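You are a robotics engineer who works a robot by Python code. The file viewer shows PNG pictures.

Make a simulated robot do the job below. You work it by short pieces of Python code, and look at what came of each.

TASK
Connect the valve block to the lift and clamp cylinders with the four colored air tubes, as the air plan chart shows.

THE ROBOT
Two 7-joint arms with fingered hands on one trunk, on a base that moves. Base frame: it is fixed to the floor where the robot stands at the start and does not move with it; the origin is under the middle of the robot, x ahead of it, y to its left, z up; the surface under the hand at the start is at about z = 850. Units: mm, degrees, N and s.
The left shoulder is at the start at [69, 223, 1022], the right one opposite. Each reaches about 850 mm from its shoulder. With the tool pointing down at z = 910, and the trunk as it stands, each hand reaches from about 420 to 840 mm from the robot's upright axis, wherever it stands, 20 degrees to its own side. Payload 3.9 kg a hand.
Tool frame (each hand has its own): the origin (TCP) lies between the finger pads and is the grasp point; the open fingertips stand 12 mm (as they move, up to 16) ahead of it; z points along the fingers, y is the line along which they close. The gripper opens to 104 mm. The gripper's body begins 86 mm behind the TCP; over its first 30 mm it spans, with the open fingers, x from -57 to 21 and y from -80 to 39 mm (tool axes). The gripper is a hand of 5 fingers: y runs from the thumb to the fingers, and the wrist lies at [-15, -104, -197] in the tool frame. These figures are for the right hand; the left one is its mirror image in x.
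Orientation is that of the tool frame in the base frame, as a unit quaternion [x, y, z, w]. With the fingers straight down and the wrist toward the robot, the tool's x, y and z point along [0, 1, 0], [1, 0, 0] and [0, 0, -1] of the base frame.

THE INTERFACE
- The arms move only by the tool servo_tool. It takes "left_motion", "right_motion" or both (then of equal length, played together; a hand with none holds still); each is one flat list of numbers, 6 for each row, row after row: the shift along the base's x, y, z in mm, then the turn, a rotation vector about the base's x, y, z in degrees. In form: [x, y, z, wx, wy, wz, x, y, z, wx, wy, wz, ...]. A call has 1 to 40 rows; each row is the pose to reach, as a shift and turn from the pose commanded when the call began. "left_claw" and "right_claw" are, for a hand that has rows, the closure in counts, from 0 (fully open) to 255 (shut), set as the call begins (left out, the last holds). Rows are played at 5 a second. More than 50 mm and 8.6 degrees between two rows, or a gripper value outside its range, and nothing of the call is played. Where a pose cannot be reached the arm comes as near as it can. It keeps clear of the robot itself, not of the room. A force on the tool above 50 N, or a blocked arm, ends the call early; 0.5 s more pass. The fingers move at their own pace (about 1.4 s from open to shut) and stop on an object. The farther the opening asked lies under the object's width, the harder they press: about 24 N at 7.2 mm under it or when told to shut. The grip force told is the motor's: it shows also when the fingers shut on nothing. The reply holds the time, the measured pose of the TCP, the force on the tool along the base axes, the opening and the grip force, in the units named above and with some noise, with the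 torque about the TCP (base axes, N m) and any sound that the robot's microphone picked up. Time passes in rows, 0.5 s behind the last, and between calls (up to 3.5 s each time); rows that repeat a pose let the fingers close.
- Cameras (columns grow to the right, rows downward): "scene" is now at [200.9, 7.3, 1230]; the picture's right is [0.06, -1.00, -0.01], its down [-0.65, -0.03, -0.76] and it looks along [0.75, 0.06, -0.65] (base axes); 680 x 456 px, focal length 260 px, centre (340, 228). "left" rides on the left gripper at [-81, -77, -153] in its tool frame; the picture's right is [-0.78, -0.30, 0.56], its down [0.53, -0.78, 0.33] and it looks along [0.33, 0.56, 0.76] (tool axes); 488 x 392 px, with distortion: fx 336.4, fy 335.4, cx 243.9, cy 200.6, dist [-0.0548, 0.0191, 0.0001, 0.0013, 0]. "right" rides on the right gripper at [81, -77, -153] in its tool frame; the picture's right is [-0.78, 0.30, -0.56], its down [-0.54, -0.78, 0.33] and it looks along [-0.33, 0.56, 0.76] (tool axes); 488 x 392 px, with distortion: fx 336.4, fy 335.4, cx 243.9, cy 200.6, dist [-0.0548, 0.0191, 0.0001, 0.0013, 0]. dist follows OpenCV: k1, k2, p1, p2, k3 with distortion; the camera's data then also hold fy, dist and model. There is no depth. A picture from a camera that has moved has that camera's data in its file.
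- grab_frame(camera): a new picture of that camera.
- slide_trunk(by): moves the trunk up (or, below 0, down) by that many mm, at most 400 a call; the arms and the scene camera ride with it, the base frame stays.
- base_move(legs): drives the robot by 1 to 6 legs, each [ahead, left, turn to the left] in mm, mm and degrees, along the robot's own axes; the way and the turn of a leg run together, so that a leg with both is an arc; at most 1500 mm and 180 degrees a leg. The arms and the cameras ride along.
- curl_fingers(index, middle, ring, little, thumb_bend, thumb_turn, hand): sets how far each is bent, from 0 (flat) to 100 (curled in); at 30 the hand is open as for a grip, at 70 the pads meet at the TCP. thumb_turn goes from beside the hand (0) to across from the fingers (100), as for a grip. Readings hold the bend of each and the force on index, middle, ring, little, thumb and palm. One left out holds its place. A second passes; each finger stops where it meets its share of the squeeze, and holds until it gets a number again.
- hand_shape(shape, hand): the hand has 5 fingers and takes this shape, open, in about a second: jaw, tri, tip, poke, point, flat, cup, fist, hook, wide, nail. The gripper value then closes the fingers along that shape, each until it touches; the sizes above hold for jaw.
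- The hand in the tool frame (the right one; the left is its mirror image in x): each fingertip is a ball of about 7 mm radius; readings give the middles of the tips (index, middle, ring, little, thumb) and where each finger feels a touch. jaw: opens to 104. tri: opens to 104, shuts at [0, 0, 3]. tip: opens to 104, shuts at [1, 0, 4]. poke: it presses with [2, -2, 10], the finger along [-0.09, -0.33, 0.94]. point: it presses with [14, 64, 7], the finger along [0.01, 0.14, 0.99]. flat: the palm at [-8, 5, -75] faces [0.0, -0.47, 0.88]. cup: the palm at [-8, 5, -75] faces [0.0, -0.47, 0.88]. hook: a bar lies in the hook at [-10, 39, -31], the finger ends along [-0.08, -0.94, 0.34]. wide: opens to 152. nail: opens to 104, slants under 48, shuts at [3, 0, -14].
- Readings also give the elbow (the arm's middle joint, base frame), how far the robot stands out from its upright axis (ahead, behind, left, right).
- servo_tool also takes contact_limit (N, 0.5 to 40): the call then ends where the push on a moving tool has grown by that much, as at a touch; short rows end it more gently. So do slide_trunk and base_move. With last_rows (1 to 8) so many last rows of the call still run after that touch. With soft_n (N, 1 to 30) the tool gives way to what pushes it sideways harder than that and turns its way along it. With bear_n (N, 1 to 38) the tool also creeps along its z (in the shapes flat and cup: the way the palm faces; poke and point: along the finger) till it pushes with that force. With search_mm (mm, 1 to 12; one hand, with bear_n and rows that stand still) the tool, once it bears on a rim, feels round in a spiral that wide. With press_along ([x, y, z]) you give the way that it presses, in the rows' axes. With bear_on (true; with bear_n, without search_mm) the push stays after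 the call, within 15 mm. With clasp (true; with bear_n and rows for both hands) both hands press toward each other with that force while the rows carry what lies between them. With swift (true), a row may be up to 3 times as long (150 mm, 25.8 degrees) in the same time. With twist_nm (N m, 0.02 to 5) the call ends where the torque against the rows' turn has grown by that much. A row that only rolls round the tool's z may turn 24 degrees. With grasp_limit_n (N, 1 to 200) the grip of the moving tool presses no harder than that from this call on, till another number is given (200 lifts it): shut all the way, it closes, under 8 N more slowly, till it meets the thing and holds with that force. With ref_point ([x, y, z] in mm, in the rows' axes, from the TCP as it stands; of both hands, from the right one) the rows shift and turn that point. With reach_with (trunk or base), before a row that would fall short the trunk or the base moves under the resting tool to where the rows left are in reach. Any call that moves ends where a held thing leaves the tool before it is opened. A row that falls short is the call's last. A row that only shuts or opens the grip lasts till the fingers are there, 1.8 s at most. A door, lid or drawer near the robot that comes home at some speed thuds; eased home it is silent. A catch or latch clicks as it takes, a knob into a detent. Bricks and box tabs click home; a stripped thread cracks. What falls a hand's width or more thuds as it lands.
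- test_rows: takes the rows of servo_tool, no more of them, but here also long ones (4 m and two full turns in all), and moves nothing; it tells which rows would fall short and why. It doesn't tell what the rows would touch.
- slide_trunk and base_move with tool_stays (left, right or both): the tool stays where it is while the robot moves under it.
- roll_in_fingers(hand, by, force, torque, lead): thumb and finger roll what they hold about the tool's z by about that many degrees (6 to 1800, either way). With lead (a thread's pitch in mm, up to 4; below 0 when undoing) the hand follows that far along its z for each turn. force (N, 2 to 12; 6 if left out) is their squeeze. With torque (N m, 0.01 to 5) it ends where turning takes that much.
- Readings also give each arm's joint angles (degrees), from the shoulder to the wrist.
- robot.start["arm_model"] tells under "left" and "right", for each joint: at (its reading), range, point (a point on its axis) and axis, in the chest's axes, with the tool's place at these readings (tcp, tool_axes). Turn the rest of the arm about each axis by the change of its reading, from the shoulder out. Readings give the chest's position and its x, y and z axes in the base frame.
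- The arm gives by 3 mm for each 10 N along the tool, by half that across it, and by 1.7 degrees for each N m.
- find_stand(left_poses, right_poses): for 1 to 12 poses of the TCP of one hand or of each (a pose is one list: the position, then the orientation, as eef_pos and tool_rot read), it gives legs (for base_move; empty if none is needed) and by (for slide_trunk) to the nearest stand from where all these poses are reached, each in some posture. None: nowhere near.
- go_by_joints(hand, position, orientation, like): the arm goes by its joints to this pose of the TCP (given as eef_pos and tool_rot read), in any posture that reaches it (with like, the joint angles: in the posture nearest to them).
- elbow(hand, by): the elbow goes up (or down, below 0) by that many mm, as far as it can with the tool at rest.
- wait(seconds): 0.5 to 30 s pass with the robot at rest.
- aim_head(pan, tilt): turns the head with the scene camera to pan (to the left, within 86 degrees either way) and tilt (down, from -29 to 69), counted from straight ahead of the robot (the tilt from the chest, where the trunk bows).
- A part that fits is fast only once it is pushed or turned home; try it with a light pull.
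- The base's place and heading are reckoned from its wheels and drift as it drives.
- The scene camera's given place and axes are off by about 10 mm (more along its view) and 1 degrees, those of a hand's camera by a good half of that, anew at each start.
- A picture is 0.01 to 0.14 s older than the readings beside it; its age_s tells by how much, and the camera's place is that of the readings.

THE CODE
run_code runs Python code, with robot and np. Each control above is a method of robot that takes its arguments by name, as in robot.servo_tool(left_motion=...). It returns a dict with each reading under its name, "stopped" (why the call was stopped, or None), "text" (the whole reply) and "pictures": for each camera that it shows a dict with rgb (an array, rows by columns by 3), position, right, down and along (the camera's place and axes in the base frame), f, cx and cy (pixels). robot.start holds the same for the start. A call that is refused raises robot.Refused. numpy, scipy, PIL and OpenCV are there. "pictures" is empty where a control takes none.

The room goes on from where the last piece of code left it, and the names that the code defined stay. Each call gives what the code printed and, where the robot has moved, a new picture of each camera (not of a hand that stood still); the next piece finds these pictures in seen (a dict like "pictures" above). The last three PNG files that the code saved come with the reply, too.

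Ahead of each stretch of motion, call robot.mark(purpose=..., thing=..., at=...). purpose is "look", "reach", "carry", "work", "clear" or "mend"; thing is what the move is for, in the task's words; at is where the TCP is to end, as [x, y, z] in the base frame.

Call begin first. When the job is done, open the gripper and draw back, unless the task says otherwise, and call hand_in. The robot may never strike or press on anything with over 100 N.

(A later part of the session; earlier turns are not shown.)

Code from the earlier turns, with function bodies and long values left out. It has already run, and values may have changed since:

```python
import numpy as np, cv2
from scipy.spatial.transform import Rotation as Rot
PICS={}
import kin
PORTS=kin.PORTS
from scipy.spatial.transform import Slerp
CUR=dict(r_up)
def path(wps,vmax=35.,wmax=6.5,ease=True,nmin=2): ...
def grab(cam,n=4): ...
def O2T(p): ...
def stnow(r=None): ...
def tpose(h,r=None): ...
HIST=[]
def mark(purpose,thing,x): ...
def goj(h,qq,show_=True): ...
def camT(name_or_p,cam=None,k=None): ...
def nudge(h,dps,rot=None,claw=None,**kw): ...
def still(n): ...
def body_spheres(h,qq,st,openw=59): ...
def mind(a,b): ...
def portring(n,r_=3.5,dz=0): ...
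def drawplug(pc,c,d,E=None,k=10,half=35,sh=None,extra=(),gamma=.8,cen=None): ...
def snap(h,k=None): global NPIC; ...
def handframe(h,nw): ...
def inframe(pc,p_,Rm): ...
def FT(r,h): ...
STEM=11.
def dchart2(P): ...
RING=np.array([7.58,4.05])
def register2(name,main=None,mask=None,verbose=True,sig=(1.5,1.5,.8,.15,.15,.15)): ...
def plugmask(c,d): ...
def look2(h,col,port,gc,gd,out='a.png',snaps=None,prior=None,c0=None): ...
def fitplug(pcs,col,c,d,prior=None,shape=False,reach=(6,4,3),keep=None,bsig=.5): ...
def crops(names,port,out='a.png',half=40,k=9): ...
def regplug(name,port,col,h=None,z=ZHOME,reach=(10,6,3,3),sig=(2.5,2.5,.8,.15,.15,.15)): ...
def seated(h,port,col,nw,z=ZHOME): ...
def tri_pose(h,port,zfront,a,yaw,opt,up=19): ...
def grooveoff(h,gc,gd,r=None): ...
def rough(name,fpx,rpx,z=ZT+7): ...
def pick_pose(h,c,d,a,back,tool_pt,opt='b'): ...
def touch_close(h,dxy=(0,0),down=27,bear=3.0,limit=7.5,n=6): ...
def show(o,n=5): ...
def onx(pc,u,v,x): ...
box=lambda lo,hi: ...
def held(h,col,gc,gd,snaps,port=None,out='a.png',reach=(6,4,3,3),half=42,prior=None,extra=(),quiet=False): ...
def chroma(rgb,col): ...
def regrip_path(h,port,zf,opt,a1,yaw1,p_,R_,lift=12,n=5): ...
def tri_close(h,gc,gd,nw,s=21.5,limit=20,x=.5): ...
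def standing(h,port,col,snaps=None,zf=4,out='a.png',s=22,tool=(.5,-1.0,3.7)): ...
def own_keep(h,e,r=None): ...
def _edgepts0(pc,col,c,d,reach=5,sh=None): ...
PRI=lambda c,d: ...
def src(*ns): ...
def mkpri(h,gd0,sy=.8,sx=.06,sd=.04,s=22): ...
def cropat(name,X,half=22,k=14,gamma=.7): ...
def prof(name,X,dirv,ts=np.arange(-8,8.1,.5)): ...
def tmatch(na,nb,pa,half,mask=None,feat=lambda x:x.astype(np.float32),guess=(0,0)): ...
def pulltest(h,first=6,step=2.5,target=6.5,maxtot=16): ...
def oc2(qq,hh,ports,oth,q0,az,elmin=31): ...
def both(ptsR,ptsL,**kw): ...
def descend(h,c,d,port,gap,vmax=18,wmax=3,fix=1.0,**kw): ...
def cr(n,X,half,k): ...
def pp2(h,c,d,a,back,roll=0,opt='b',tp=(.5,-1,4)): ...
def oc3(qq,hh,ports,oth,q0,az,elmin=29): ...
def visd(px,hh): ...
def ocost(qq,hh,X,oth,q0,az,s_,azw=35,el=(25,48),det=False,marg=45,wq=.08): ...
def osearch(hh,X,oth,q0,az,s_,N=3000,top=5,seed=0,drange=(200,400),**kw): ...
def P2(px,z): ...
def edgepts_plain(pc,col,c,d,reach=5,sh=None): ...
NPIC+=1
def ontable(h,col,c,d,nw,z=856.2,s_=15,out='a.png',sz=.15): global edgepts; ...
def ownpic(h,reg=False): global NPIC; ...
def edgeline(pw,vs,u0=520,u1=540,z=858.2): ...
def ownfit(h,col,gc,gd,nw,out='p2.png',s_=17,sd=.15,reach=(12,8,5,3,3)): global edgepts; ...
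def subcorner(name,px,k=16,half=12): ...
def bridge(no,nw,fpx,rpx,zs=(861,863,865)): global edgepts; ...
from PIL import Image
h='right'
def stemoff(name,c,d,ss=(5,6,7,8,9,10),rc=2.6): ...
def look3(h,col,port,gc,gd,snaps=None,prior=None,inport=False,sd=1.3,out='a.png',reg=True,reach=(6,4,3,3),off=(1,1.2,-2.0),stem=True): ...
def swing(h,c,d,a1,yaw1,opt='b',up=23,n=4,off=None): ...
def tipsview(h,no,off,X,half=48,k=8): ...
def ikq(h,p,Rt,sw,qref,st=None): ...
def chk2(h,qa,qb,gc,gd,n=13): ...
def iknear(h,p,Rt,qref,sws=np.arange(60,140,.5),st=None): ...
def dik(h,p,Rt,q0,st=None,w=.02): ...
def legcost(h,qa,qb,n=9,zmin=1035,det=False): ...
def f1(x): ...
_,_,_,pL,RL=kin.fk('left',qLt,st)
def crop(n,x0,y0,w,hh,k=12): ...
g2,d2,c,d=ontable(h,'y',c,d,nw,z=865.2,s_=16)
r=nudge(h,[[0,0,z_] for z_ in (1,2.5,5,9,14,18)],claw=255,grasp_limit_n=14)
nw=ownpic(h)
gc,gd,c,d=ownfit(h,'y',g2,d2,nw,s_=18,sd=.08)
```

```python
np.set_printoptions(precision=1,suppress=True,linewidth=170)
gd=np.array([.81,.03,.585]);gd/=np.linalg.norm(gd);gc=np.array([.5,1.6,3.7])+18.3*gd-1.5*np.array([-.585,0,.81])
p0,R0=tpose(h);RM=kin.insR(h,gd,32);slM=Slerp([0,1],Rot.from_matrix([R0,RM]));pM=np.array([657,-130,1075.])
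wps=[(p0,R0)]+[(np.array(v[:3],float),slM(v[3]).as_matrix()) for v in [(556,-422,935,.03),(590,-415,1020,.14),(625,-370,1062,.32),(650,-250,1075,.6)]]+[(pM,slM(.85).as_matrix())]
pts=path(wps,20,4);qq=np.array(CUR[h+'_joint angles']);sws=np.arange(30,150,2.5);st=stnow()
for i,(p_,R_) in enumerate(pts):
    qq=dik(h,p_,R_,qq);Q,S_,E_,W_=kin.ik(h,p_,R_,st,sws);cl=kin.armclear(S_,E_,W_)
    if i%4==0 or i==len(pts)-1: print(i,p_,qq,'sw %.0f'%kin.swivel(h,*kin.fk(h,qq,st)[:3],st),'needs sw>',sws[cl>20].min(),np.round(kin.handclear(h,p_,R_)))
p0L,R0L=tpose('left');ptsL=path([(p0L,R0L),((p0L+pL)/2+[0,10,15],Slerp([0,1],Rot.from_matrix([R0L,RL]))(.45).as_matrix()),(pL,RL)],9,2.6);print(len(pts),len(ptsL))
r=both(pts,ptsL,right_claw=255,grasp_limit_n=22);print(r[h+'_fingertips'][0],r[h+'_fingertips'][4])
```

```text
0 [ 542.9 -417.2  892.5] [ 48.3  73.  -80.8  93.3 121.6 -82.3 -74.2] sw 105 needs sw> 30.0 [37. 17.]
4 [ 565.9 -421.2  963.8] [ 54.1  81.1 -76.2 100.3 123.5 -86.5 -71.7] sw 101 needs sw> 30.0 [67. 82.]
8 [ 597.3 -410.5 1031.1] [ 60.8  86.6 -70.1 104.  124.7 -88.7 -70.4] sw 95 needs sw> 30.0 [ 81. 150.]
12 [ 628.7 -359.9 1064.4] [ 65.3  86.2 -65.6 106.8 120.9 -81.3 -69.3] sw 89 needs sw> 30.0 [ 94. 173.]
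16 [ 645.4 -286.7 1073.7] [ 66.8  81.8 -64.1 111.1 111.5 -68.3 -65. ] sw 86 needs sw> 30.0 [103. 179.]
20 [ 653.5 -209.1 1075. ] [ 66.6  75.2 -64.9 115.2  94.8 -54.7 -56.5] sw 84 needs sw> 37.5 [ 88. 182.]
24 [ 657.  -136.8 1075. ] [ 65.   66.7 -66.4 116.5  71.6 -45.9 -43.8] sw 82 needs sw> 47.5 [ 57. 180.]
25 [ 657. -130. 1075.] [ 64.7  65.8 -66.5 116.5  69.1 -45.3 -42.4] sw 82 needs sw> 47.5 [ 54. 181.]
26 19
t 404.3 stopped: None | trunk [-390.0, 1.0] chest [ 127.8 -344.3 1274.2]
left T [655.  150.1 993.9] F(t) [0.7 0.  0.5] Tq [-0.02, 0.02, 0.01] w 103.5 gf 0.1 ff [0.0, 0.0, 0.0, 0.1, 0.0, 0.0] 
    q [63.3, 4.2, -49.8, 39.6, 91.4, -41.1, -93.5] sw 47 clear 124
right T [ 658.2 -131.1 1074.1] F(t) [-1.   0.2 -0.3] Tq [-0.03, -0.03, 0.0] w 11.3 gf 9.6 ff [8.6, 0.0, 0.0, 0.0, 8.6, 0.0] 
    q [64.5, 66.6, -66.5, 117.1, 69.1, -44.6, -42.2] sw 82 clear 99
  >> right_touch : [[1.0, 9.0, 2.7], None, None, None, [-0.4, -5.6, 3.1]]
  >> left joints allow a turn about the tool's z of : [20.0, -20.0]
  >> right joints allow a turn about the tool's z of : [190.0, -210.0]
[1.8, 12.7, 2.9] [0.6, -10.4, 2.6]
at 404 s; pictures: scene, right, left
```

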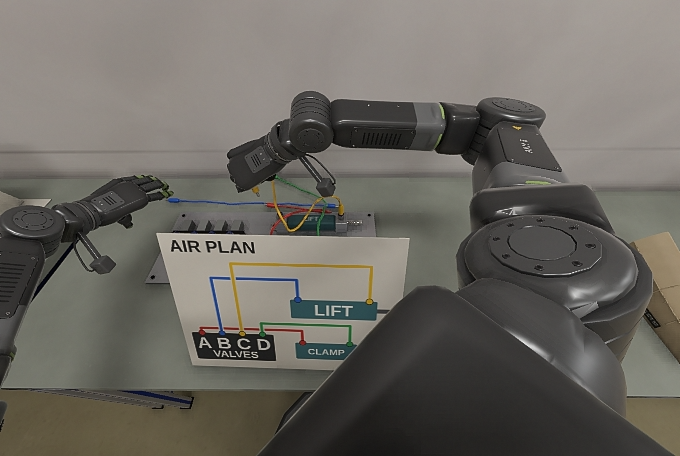

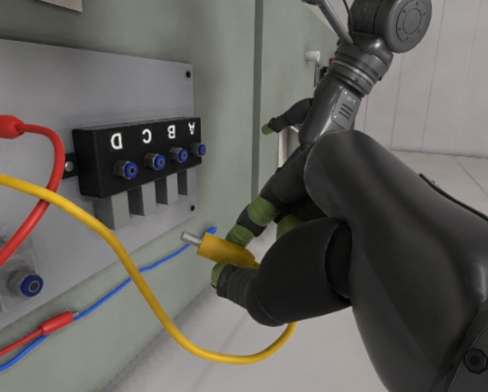

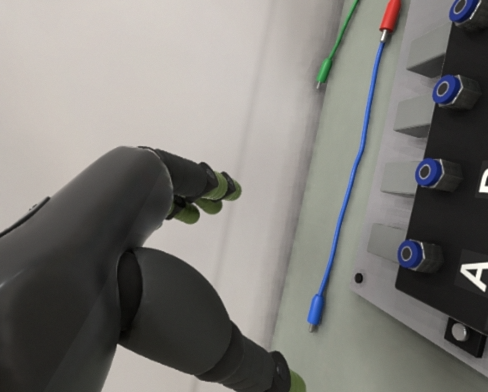

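```python
ps=grab('scene',8);im=ps['rgb'][160:250,230:380];Image.fromarray((255*(im/255.)**.8).astype(np.uint8)).resize((1500,900),Image.LANCZOS).save('a.png')
nw=ownpic(h,reg=True);gc,gd,c,d=ownfit(h,'y',gc,gd,nw,s_=18,sd=.08)
```

```text
w142 pe [0.66, 0.9, 3.38, 0.04, -0.01, -0.15] {'A': [0.3, -0.0], 'B': [-0.2, 0.0], 'C': [-0.3, 0.0], 'D': [-0.3, 0.1], 'Lrear': [0.5, -0.0]}
in hand [18.8  2.   6.6] [0.915, 0.044, 0.401] [(49, -0.38, 0.12)] 
front [ 651.4 -133.  1055.3] dir [-0.349, -0.248, -0.904] tilt 25.4 tcp(cam)-tcp(read) [ 1.9  2.9 -1.4]
outward of index -3.4, of thumb -3.6; pinch 17.7 behind the front
at 404 s; pictures: a.png, p2.png
```

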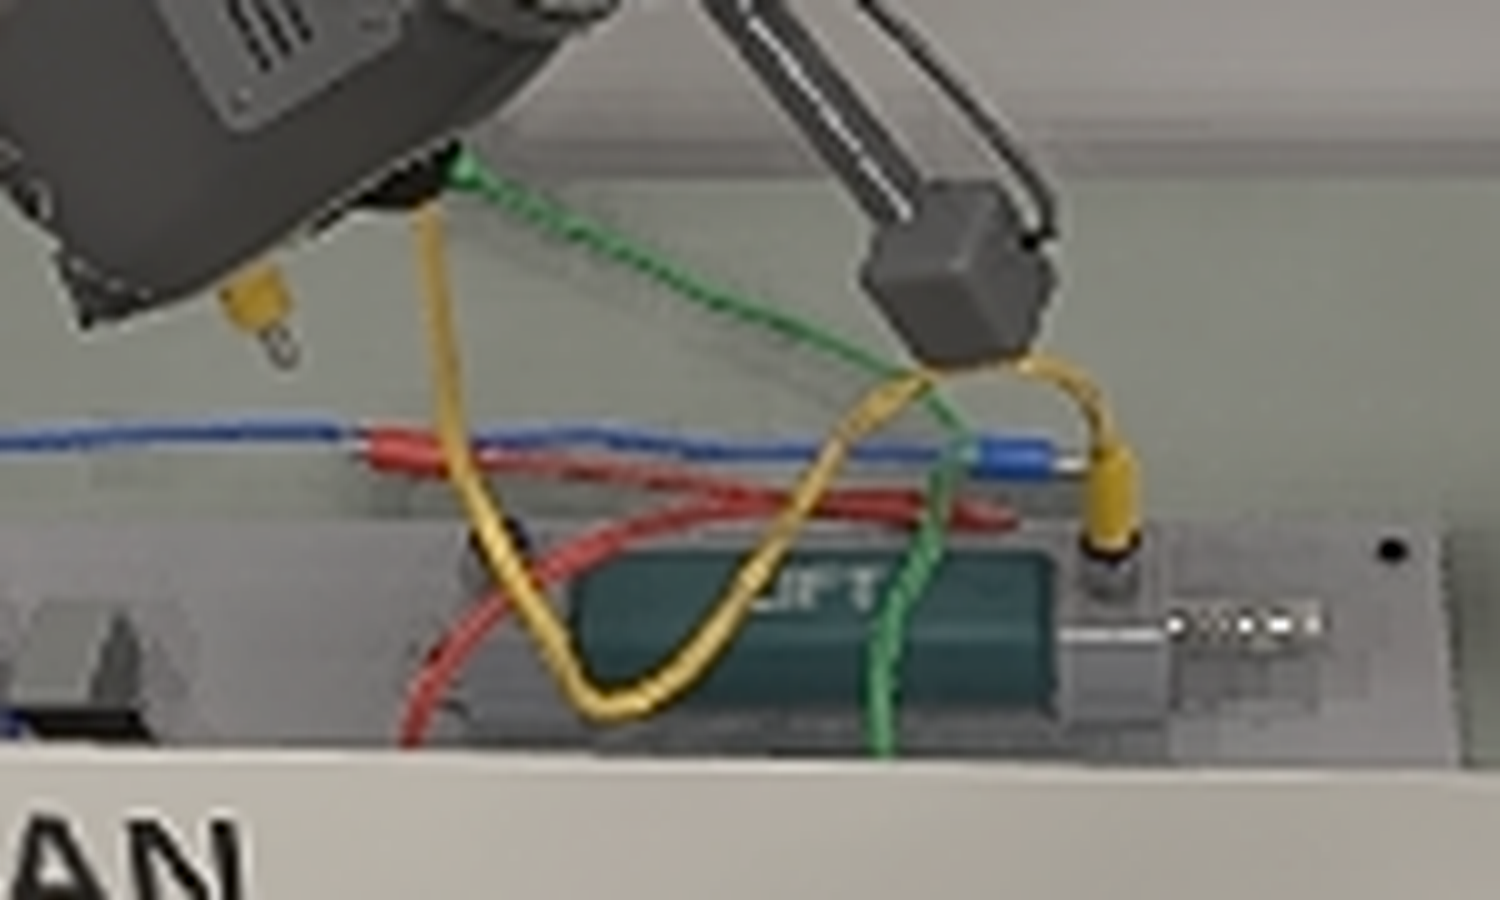

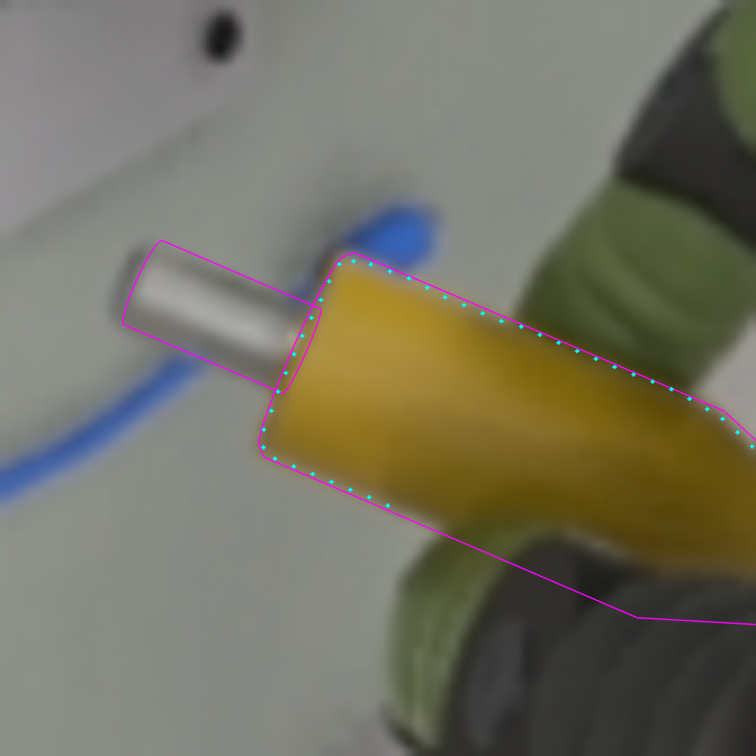

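```python
gdn=np.array([.85,.035,.525]);gdn/=np.linalg.norm(gdn);gcn=np.array([.5,1.4,3.2])+18*gdn-1.5*np.array([-.525,0,.85])
q0=np.array(CUR[h+'_joint angles']);st=stnow();qLn=CUR['left_joint angles']
Ri=kin.insR(h,gdn,68);pB=np.array(PORTS['C'])+[0,-3,STEM+55]-Ri@gcn;qB=ikq(h,pB,Ri,112,[80,36,-115,68,0,30,10]);print(qB)
print(np.c_[chk2(h,q0,qB,gcn,gdn,11),[mind(body_spheres(h,q0*(1-t)+qB*t,st,15),body_spheres('left',qLn,st)) for t in np.linspace(0,1,11)]])
```

```text
[  88.    40.4 -117.    79.8    2.6   22.8    7.9]
[[   0.   658.6 -132.  1073.4  569.7 -285.7 1139.5 -142.6  -72.6   98.7   54.8  178.8  194.8]
 [  10.   674.6 -104.9 1070.6  578.9 -260.1 1122.1 -156.9  -76.1   93.5   61.   174.5  169.5]
 [  20.   686.5  -79.2 1068.3  587.7 -236.6 1105.2 -175.1  -78.6   88.2   70.4  164.5  147.2]
 [  30.   693.7  -54.9 1066.1  595.8 -215.5 1089.1  163.7  -80.    83.7   81.4  152.7  126.9]
 [  40.   695.9  -32.5 1063.4  603.3 -197.4 1073.8  143.8  -80.1   80.3   93.3  134.1  107.9]
 [  50.   693.3  -12.3 1059.2  610.3 -182.6 1059.3  129.2  -79.7   78.1  105.4  118.1   88.2]
 [  60.   686.5    4.8 1052.8  617.1 -171.4 1045.6  120.2  -79.6   77.2  113.4  104.7   70.6]
 [  70.   676.5   17.8 1043.3  624.3 -164.  1033.1  115.3  -80.2   77.6  109.6   93.6   55.8]
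 [  80.   664.9   25.8 1030.1  632.7 -160.7 1022.   113.1  -82.    79.4  107.8   85.2   49. ]
 [  90.   653.9   27.7 1013.2  643.1 -161.4 1013.2  112.8  -85.2   82.4  105.8   80.7   54.4]
 [ 100.   645.9   22.7  993.2  656.3 -165.9 1007.4 -163.3  -89.8   86.5  107.2   75.9   67.8]]
at 404 s; pictures: none, as the robot has not moved
```

```python
np.set_printoptions(precision=2,suppress=True,linewidth=170)
r=goj(h,qB);print(r[h+'_fingertips'][0],r[h+'_fingertips'][4])
```

```text
t 408.1 stopped: None | trunk [-390.0, 1.0] chest [ 126.76 -343.04 1278.2 ]
right T [646.78  22.94 993.  ] F(t) [ 0.53 -1.01 -0.2 ] Tq [0.0, 0.03, 0.02] w 11.4 gf 9.8 ff [8.2, 0.0, 0.1, 0.0, 8.2, 0.0] 
    q [87.3, 40.8, -116.4, 80.1, 1.8, 22.7, 7.9] sw 112 clear 89
  >> right_touch : [[0.5, 9.4, 2.5], None, None, None, [1.4, -4.8, 3.5]]
[1.8, 12.7, 2.9] [0.6, -10.4, 2.6]
at 408 s; pictures: scene, right
```

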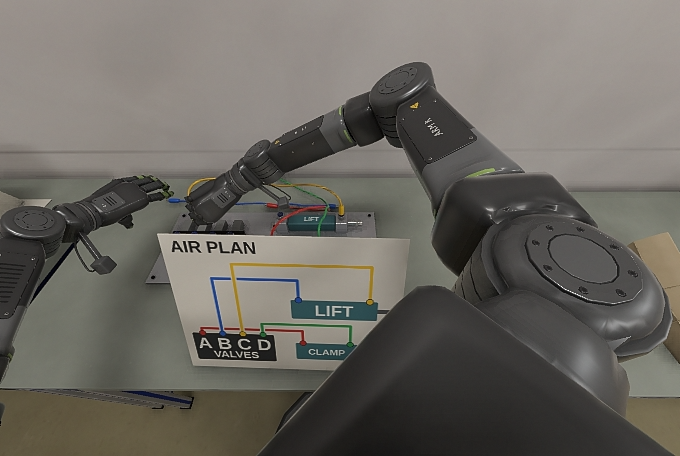

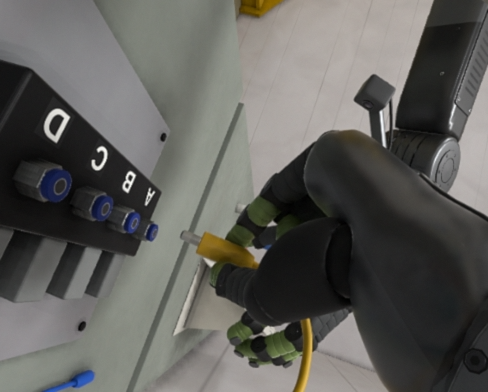

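```python
no,nw=snap(h);Image.fromarray(PICS[no][2]['rgb']).resize((976,784),Image.LANCZOS).save('b.png')
gc,gd,c,d=look3(h,'y','C',gc,gd,snaps=(no,nw),prior=mkpri(h,gd,.6,.4,.1,18),reach=(10,7,4,3,3))
```

```text
o143 pe [-0.98, 1.99, 0.37, -0.06, -0.05, 0.0] {'A': [0.0, -0.0], 'C': [-0.0, 0.0]}
w143 pe [-0.51, 2.02, -0.07, -0.06, -0.03, -0.02] {'B': [-0.0, 0.1]}
!! main port not found in w143
in hand [19.04  2.87  8.27] [0.926, 0.029, 0.376] n 40 48 shrink [-0.22 -0.46] dl [ 0.96  2.1  -1.39] tcp-read [ 2.16  2.67 -2.2 ] 
front [645.87  23.58 970.18] dir [-0.054, -0.159, -0.986] tilt 9.7 tip - port [ 0.31 -5.22 52.22]
outward of index -1.5, of thumb -1.7; pinch 18.6 behind the front
stem sides [-3.   2.9] width 5.9 mid -0.05 along n [-0.36 -0.92  0.17] | end 0.30 along [-0.43  0.   -0.9 ]
at 408 s; pictures: b.png, a.png
```

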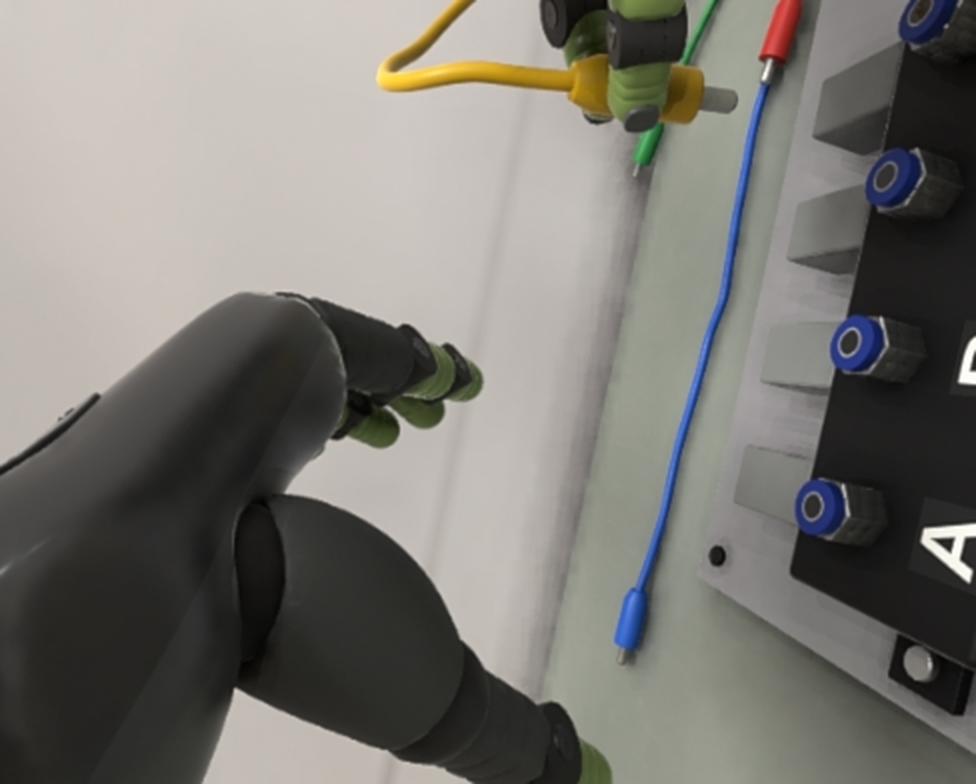

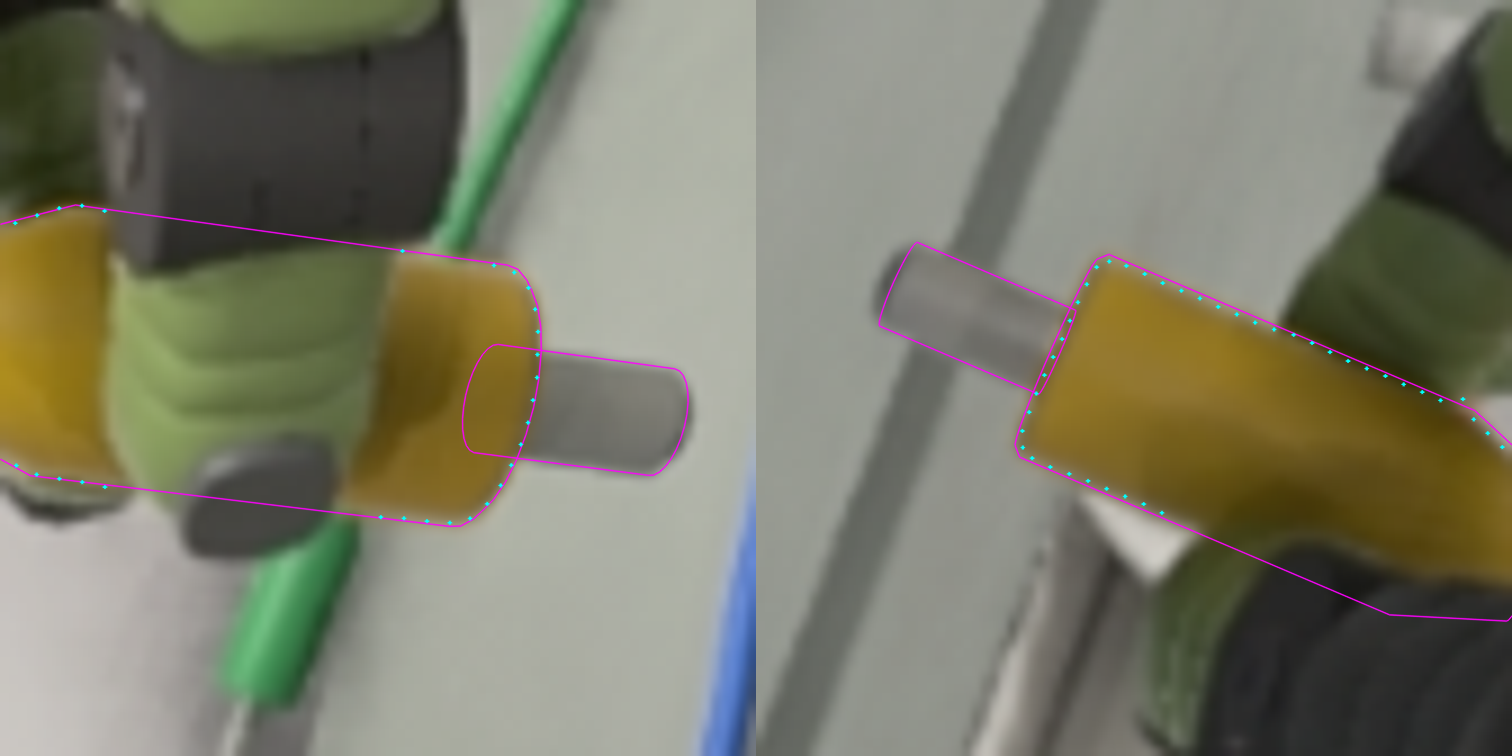

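```python
print(kin.HS[kin.HS[:,0]>40])
for yaw in (58,62,66,70,74):
    Ri=kin.insR(h,gd,yaw);pp=np.array(PORTS['C'])+[0,0,5.5]-Ri@gc;P_,r_=kin.hpts(h,pp,Ri);dd=kin.dlow(P_)-r_;i=dd.argmin()
    cr=np.linalg.norm((P_-[589.6,-160.2,0])[:,:2],axis=1)-r_-7
    print(yaw,dd.min().round(1),kin.HS[i],P_[i],'red plug',cr[P_[:,2]<990].min().round(1),iknear(h,pp,Ri,np.array(CUR[h+'_joint angles'])))
```

```text
[[  81.  -77. -153.   25.]
 [  45.  -77. -153.   18.]]
58 -7.3 [  81.  -77. -153.   25.] [ 623.26 -161.96  918.13] red plug 1.7 (array([ 59.02,  41.55, -88.11,  79.96,  -0.76,   9.78, -10.9 ]), np.float64(90.5))
62 2.1 [  81.  -77. -153.   25.] [ 636.49 -163.01  918.13] red plug 15.0 (array([ 62.38,  41.18, -92.7 ,  76.97,   2.88,  15.91, -13.23]), np.float64(94.5))
66 13.8 [  81.  -77. -153.   25.] [ 649.77 -163.14  918.13] red plug 28.2 (array([ 65.2 ,  40.39, -96.66,  73.62,   4.29,  22.15, -13.76]), np.float64(98.0))
70 8.9 [  81.  -77. -153.   25.] [ 663.03 -162.34  918.13] red plug 41.5 (array([  67.79,   39.19, -100.59,   69.89,    5.69,   28.5 ,  -14.34]), np.float64(101.5))
74 -0.8 [  81.  -77. -153.   25.] [ 676.2  -160.62  918.13] red plug 54.6 (array([  69.43,   37.69, -103.18,   65.74,    5.44,   34.92,  -13.95]), np.float64(104.0))
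at 408 s; pictures: none, as the robot has not moved
```

```python
r=descend(h,c,d,'C',5,vmax=10,wmax=2)
gc,gd,c,d=look3(h,'y','C',gc,gd,prior=mkpri(h,gd,.6,.3,.1,18),reach=(9,6,4,3,3))
```

```text
[ 68.06  41.28 -99.25  74.52   4.38  24.39 -12.72 100.05  40.06 111.23  22.5 ]
t 410.1 stopped: None | trunk [-390.0, 1.0] chest [ 126.59 -343.18 1278.1 ]
right T [645.03  23.18 945.1 ] F(t) [0.1  0.94 0.3 ] Tq [0.01, 0.04, -0.03] w 11.4 gf 10.1 ff [8.2, 0.1, 0.0, 0.0, 8.2, 0.0] 
    q [67.5, 41.8, -98.4, 75.3, 3.1, 24.0, -12.0] sw 99 clear 40
  >> right_touch : [[1.0, 8.8, 3.0], None, None, None, [1.1, -5.1, 2.4]]
  >> right joints allow a turn about the tool's z of : [150.0, -60.0]
o144 pe [-1.11, 1.89, 0.21, -0.08, -0.05, -0.04] {'A': [0.2, 0.1], 'C': [-0.0, 0.0]}
w144 no ports
in hand [19.64  1.95  6.78] [0.925, 0.021, 0.379] n 44 45 shrink [-0.23 -0.59] dl [ 2.26  4.65 -0.26] tcp-read [ 1.74  3.75 -1.46] 
front [645.11  26.45 922.84] dir [0.009, 0.003, -1.0] tilt 0.5 tip - port [ 0.24 -0.57  4.73]
outward of index -3.2, of thumb -3.3; pinch 18.6 behind the front
stem sides [-3.   2.8] width 5.8 mid -0.10 along n [-0.42 -0.91 -0.01] | end -0.30 along [-0.52  0.25 -0.82]
at 410 s; pictures: scene, right, a.png
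```

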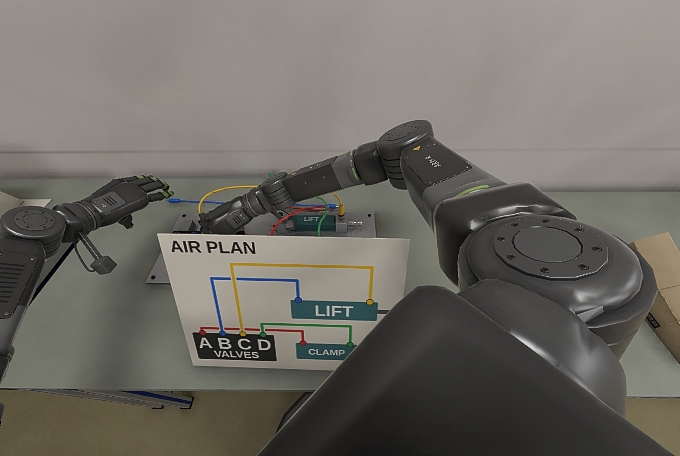

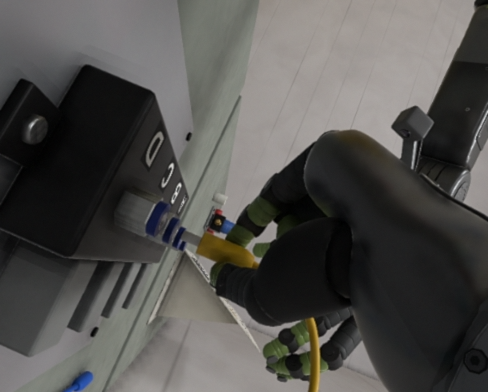

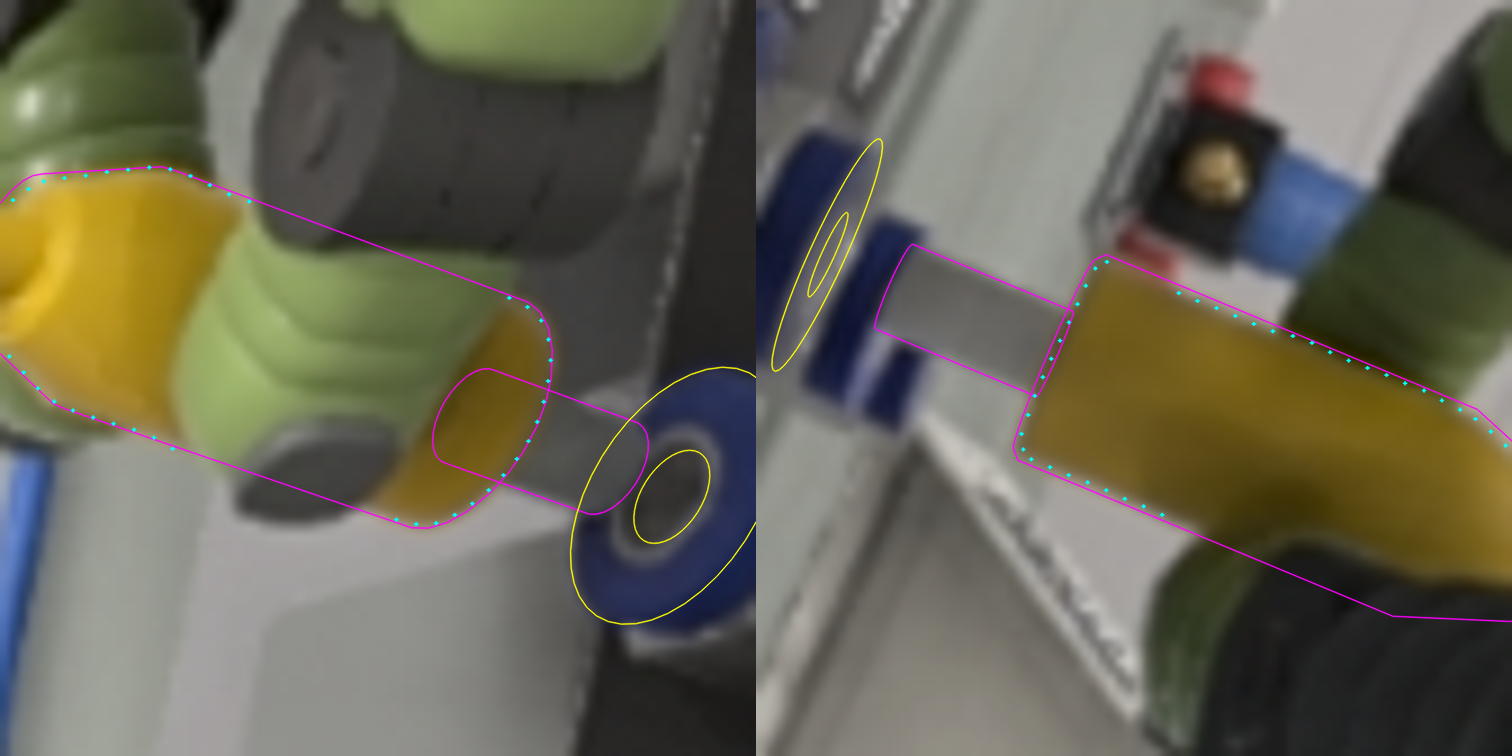

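```python
nw=f'w{NPIC}';no=f'o{NPIC}';p_,Rm=handframe(h,nw);pw=inframe(camT(nw),p_,Rm);dl=c-(p_+Rm@gc)
ex=[((portring('C',r_)-p_-dl)@Rm,(255,255,0)) for r_ in (2.9,8)]+[((np.array(PORTS['C'])+np.array([[0,0,-12],[0,0,40]])-p_-dl)@Rm,(0,255,0))]
im1=drawplug(pw,gc,gd,None,k=16,half=24,cen=gc+15*gd,extra=ex,gamma=.6);im2=drawplug(pw,None,None,None,k=16,half=24,cen=gc+15*gd,gamma=.6)
Image.fromarray(np.hstack([im1,im2])).save('a.png');print(RING)
```

```text
[7.58 4.05]
at 410 s; pictures: a.png
```

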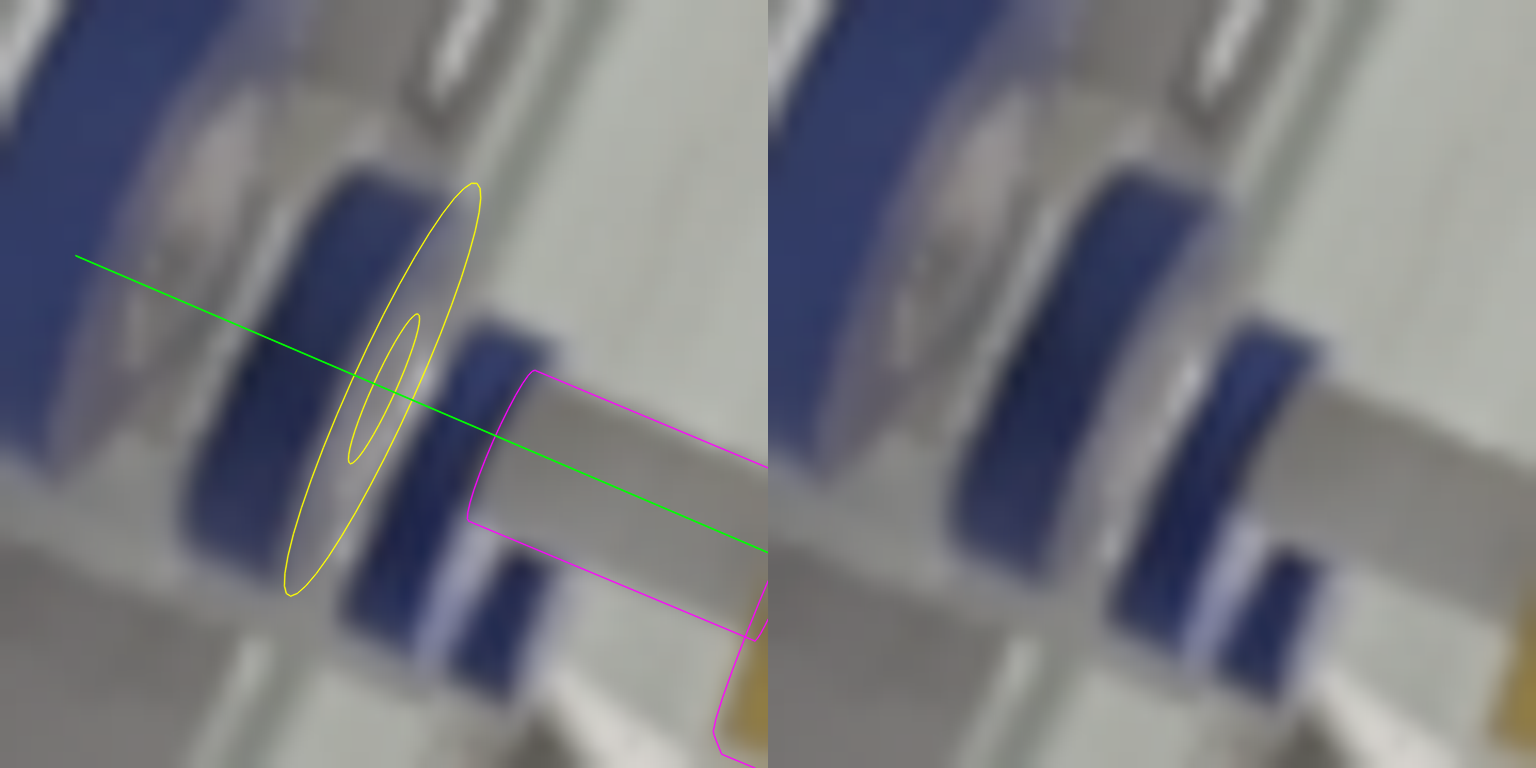

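```python
z0=tpose(h)[0][2]
r=nudge(h,[[-.2,.5,-1.2],[-.2,.5,-2.8]]+[[-.2,.5,-z_] for z_ in (4.2,5.5,7,8.5,10,11.5,13,14.5)],contact_limit=4.5)
print('sank',z0-tpose(h)[0][2])
gc,gd,c,d=look3(h,'y','C',gc,gd,prior=mkpri(h,gd,.6,.3,.15,18),reach=(7,5,4,3,3),off=(1.7,3,-1.6))
```

```text
t 412.7 stopped: stopped in row 10 (right hand): the force on the tool changed by as much as was asked; the commanded pose now lies on the row's line, as far along as the tool got | trunk [-391.0, 0.0] chest [ 126.91 -343.44 1278.1 ]
right T [643.43  22.8  936.3 ] F(t) [-0.14  0.17  0.3 ] Tq [-0.02, 0.02, 0.01] w 10.1 gf 21.9 ff [19.6, 0.0, 0.0, 0.0, 19.7, 0.1] 
    q [66.2, 41.0, -97.7, 74.1, 3.1, 24.3, -12.7] sw 99 clear 35
  >> right_touch : [[1.4, 8.1, 2.7], None, None, None, [-0.1, -5.0, 2.9]]
  >> right joints allow a turn about the tool's z of : [160.0, -60.0]
  >> stopped in row 10 (right hand) : the force on the tool changed by as much as was asked; the commanded pose now lies on the row's line, as far along as the tool got
sank 8.800000000000068
o145 pe [-1.23, 1.86, 0.21, -0.1, -0.05, -0.06] {'A': [0.3, 0.1], 'C': [-0.0, -0.0]}
w145 pe [0.3, 1.99, -0.02, -0.04, 0.01, -0.01] {'C': [0.0, 0.0]}
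in hand [18.84  0.89  6.97] [0.929, -0.006, 0.371] n 42 48 shrink [-0.2  -0.54] dl [ 0.25  3.64 -0.68] tcp-read [ 1.9   4.71 -0.92] 
front [644.86  27.07 915.28] dir [0.032, -0.016, -0.999] tilt 2.1 tip - port [ 0.25 -0.16 -2.83]
outward of index -2.9, of thumb -3.2; pinch 18.8 behind the front
at 413 s; pictures: scene, right, a.png
```

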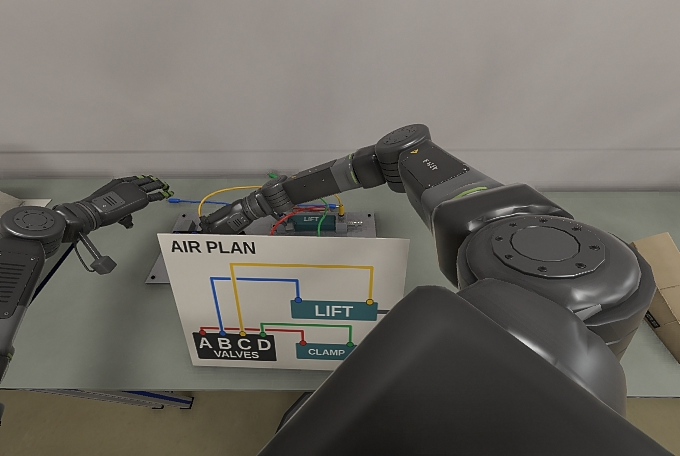

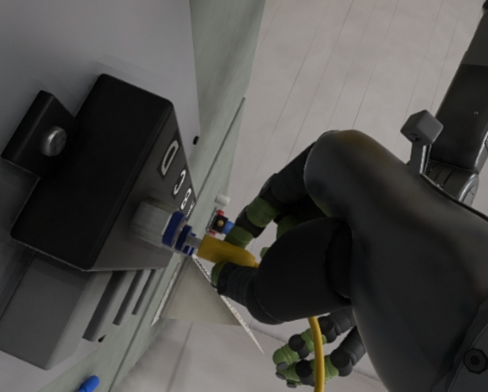

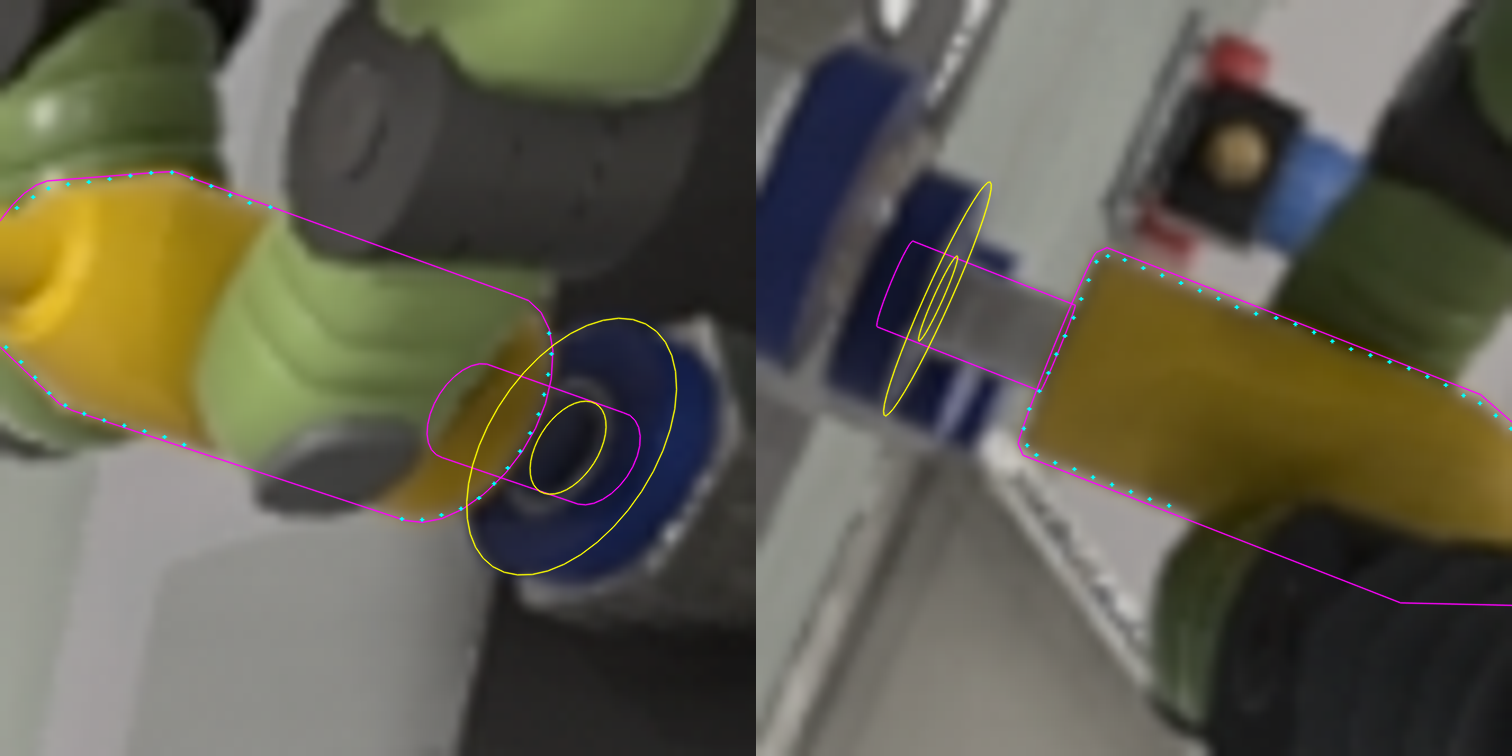

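```python
z0=tpose(h)[0][2]
r=nudge(h,[[.3,-.2,-z_] for z_ in (1.5,3,4.5,6,7.5,9,10.5)],contact_limit=7.5)
print('sank',z0-tpose(h)[0][2],r[h+'_fingertips'][0],r[h+'_fingertips'][4])
gc,gd,c,d=look3(h,'y','C',gc,gd,prior=mkpri(h,gd,.6,.3,.15,18),reach=(7,5,4,3,3),off=(1.7,3,-1.6),inport=True)
```

```text
t 414.9 stopped: stopped in row 7 (right hand): the force on the tool changed by as much as was asked; the commanded pose now lies on the row's line, as far along as the tool got | trunk [-392.0, 0.0] chest [ 126.69 -343.45 1278.1 ]
right T [643.42  25.22 932.7 ] F(t) [-0.1   0.26  1.5 ] Tq [-0.01, -0.03, -0.05] w 10.2 gf 22.0 ff [19.3, 0.1, 0.0, 0.0, 19.9, 0.0] 
    q [65.6, 40.6, -97.2, 73.3, 2.9, 24.8, -13.1] sw 99 clear 33
  >> right_touch : [[1.1, 8.3, 2.2], None, None, None, [-0.8, -4.3, 2.8]]
  >> right joints allow a turn about the tool's z of : [160.0, -60.0]
  >> stopped in row 7 (right hand) : the force on the tool changed by as much as was asked; the commanded pose now lies on the row's line, as far along as the tool got
sank 3.599999999999909 [1.0, 11.3, 3.0] [1.1, -9.5, 2.2]
o146 pe [-0.6, 1.63, 0.37, -0.13, -0.05, -0.13] {'A': [0.3, -0.1], 'B': [0.4, 0.3], 'C': [-0.0, -0.0]}
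w146 no ports
in hand [18.41  1.37  6.39] [0.936, 0.012, 0.353] n 42 48 shrink [-0.22 -0.54] dl [2.7  4.04 0.61] tcp-read [ 2.59  2.63 -0.93] 
front [644.93  27.26 912.28] dir [0.008, -0.026, -1.0] tilt 1.6 tip - port [ 0.05 -0.08 -5.83]
outward of index -3.0, of thumb -2.2; pinch 17.6 behind the front
at 415 s; pictures: scene, right, a.png
```

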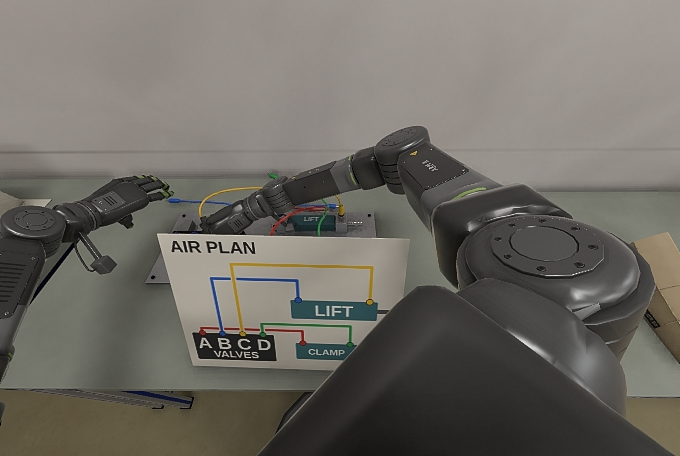

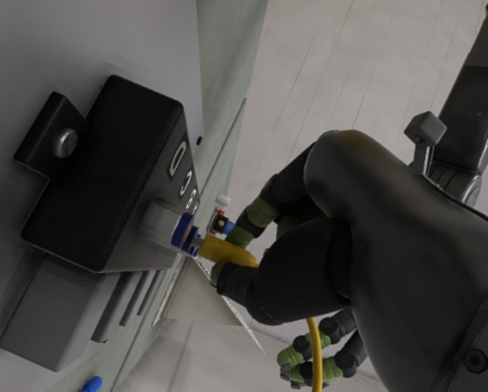

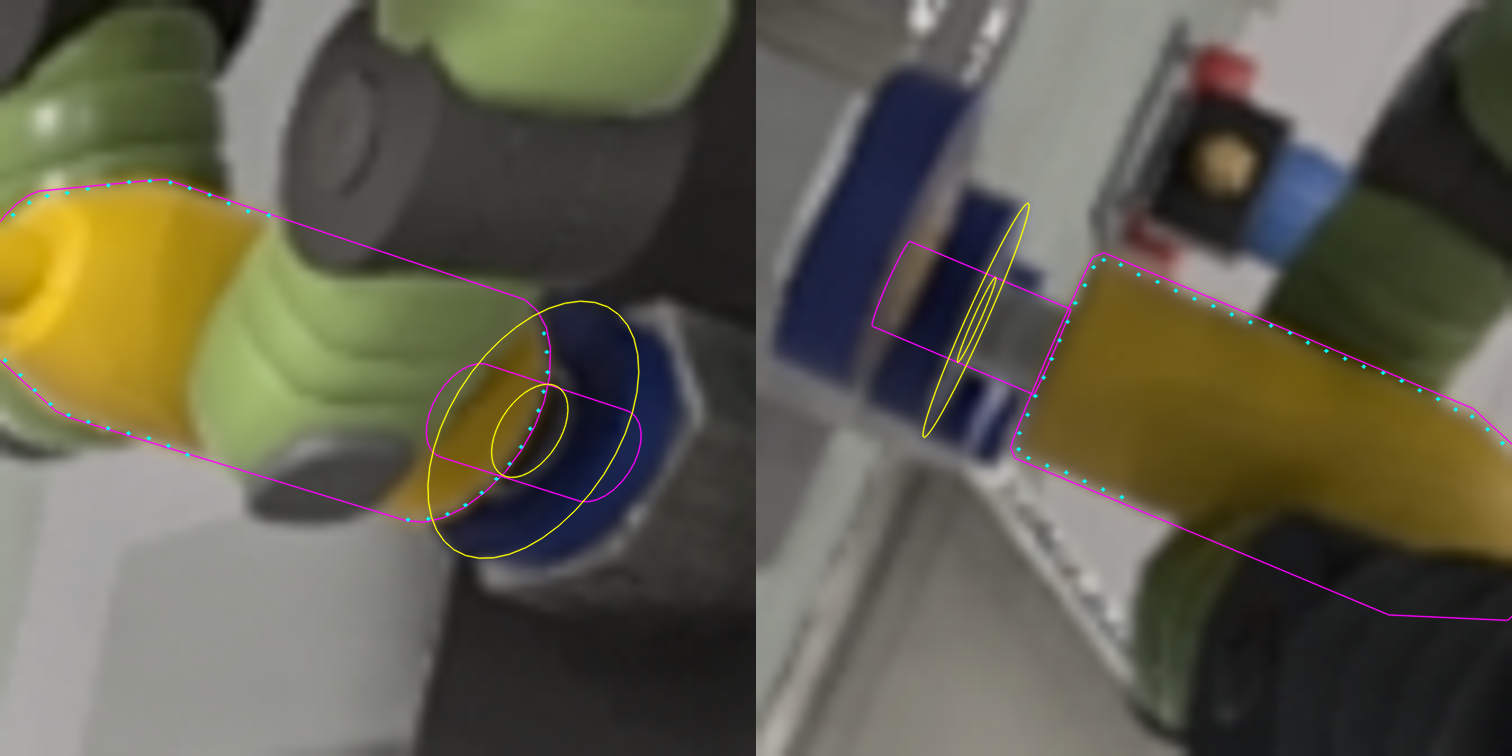

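```python
mark('work','press the yellow plug home in valve port C',tpose(h)[0]-[0,0,6])
z0=tpose(h)[0][2]
r=nudge(h,[[0,0,-z_] for z_ in (2,4.5,7,9.5,12,12)],claw=255,grasp_limit_n=200)
print('sank',z0-tpose(h)[0][2],r[h+'_fingertips'][0],r[h+'_fingertips'][4],r.get('heard'))
gc,gd,c,d=look3(h,'y','C',gc,gd,prior=mkpri(h,gd,.8,.3,.15,18),reach=(7,5,4,3,3),off=(1.7,3,-1.6),inport=True,sd=3)
```

```text
t 416.2 stopped: None | trunk [-392.0, 0.0] chest [ 123.72 -345.18 1277.6 ]
right T [644.05  24.17 928.9 ] F(t) [ 0.81 -1.13 15.8 ] Tq [0.02, 0.06, 0.0] w 10.2 gf 24.2 ff [21.4, 0.1, 0.0, 0.0, 22.7, 0.0] 
    q [64.2, 40.0, -96.1, 71.8, 3.0, 25.8, -14.2] sw 98 clear 27
  >> right_touch : [[0.6, 8.1, 2.5], None, None, None, [-1.4, -5.5, 3.0]]
  >> right joints allow a turn about the tool's z of : [170.0, -60.0]
sank 3.800000000000068 [1.0, 11.3, 3.0] [-2.0, -9.6, 2.8] None
o147 pe [-0.12, 1.92, 0.38, -0.15, -0.03, -0.14] {'A': [0.4, -0.1], 'B': [0.4, 0.4], 'C': [-0.0, -0.0]}
w147 pe [4.82, 4.6, 0.02, -0.05, 0.05, -0.01] {'C': [0.0, 0.0]}
in hand [16.17  0.61  5.75] [0.938, -0.032, 0.346] n 38 48 shrink [-0.18 -0.43] dl [ 0.    3.47 -5.86] tcp-read [ 1.04  3.48 -1.15] 
front [644.74  27.24 910.59] dir [0.046, -0.037, -0.998] tilt 3.4 tip - port [ 0.28 -0.22 -7.5 ]
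outward of index -2.7, of thumb -3.5; pinch 16.6 behind the front
at 416 s; pictures: scene, right, a.png
```

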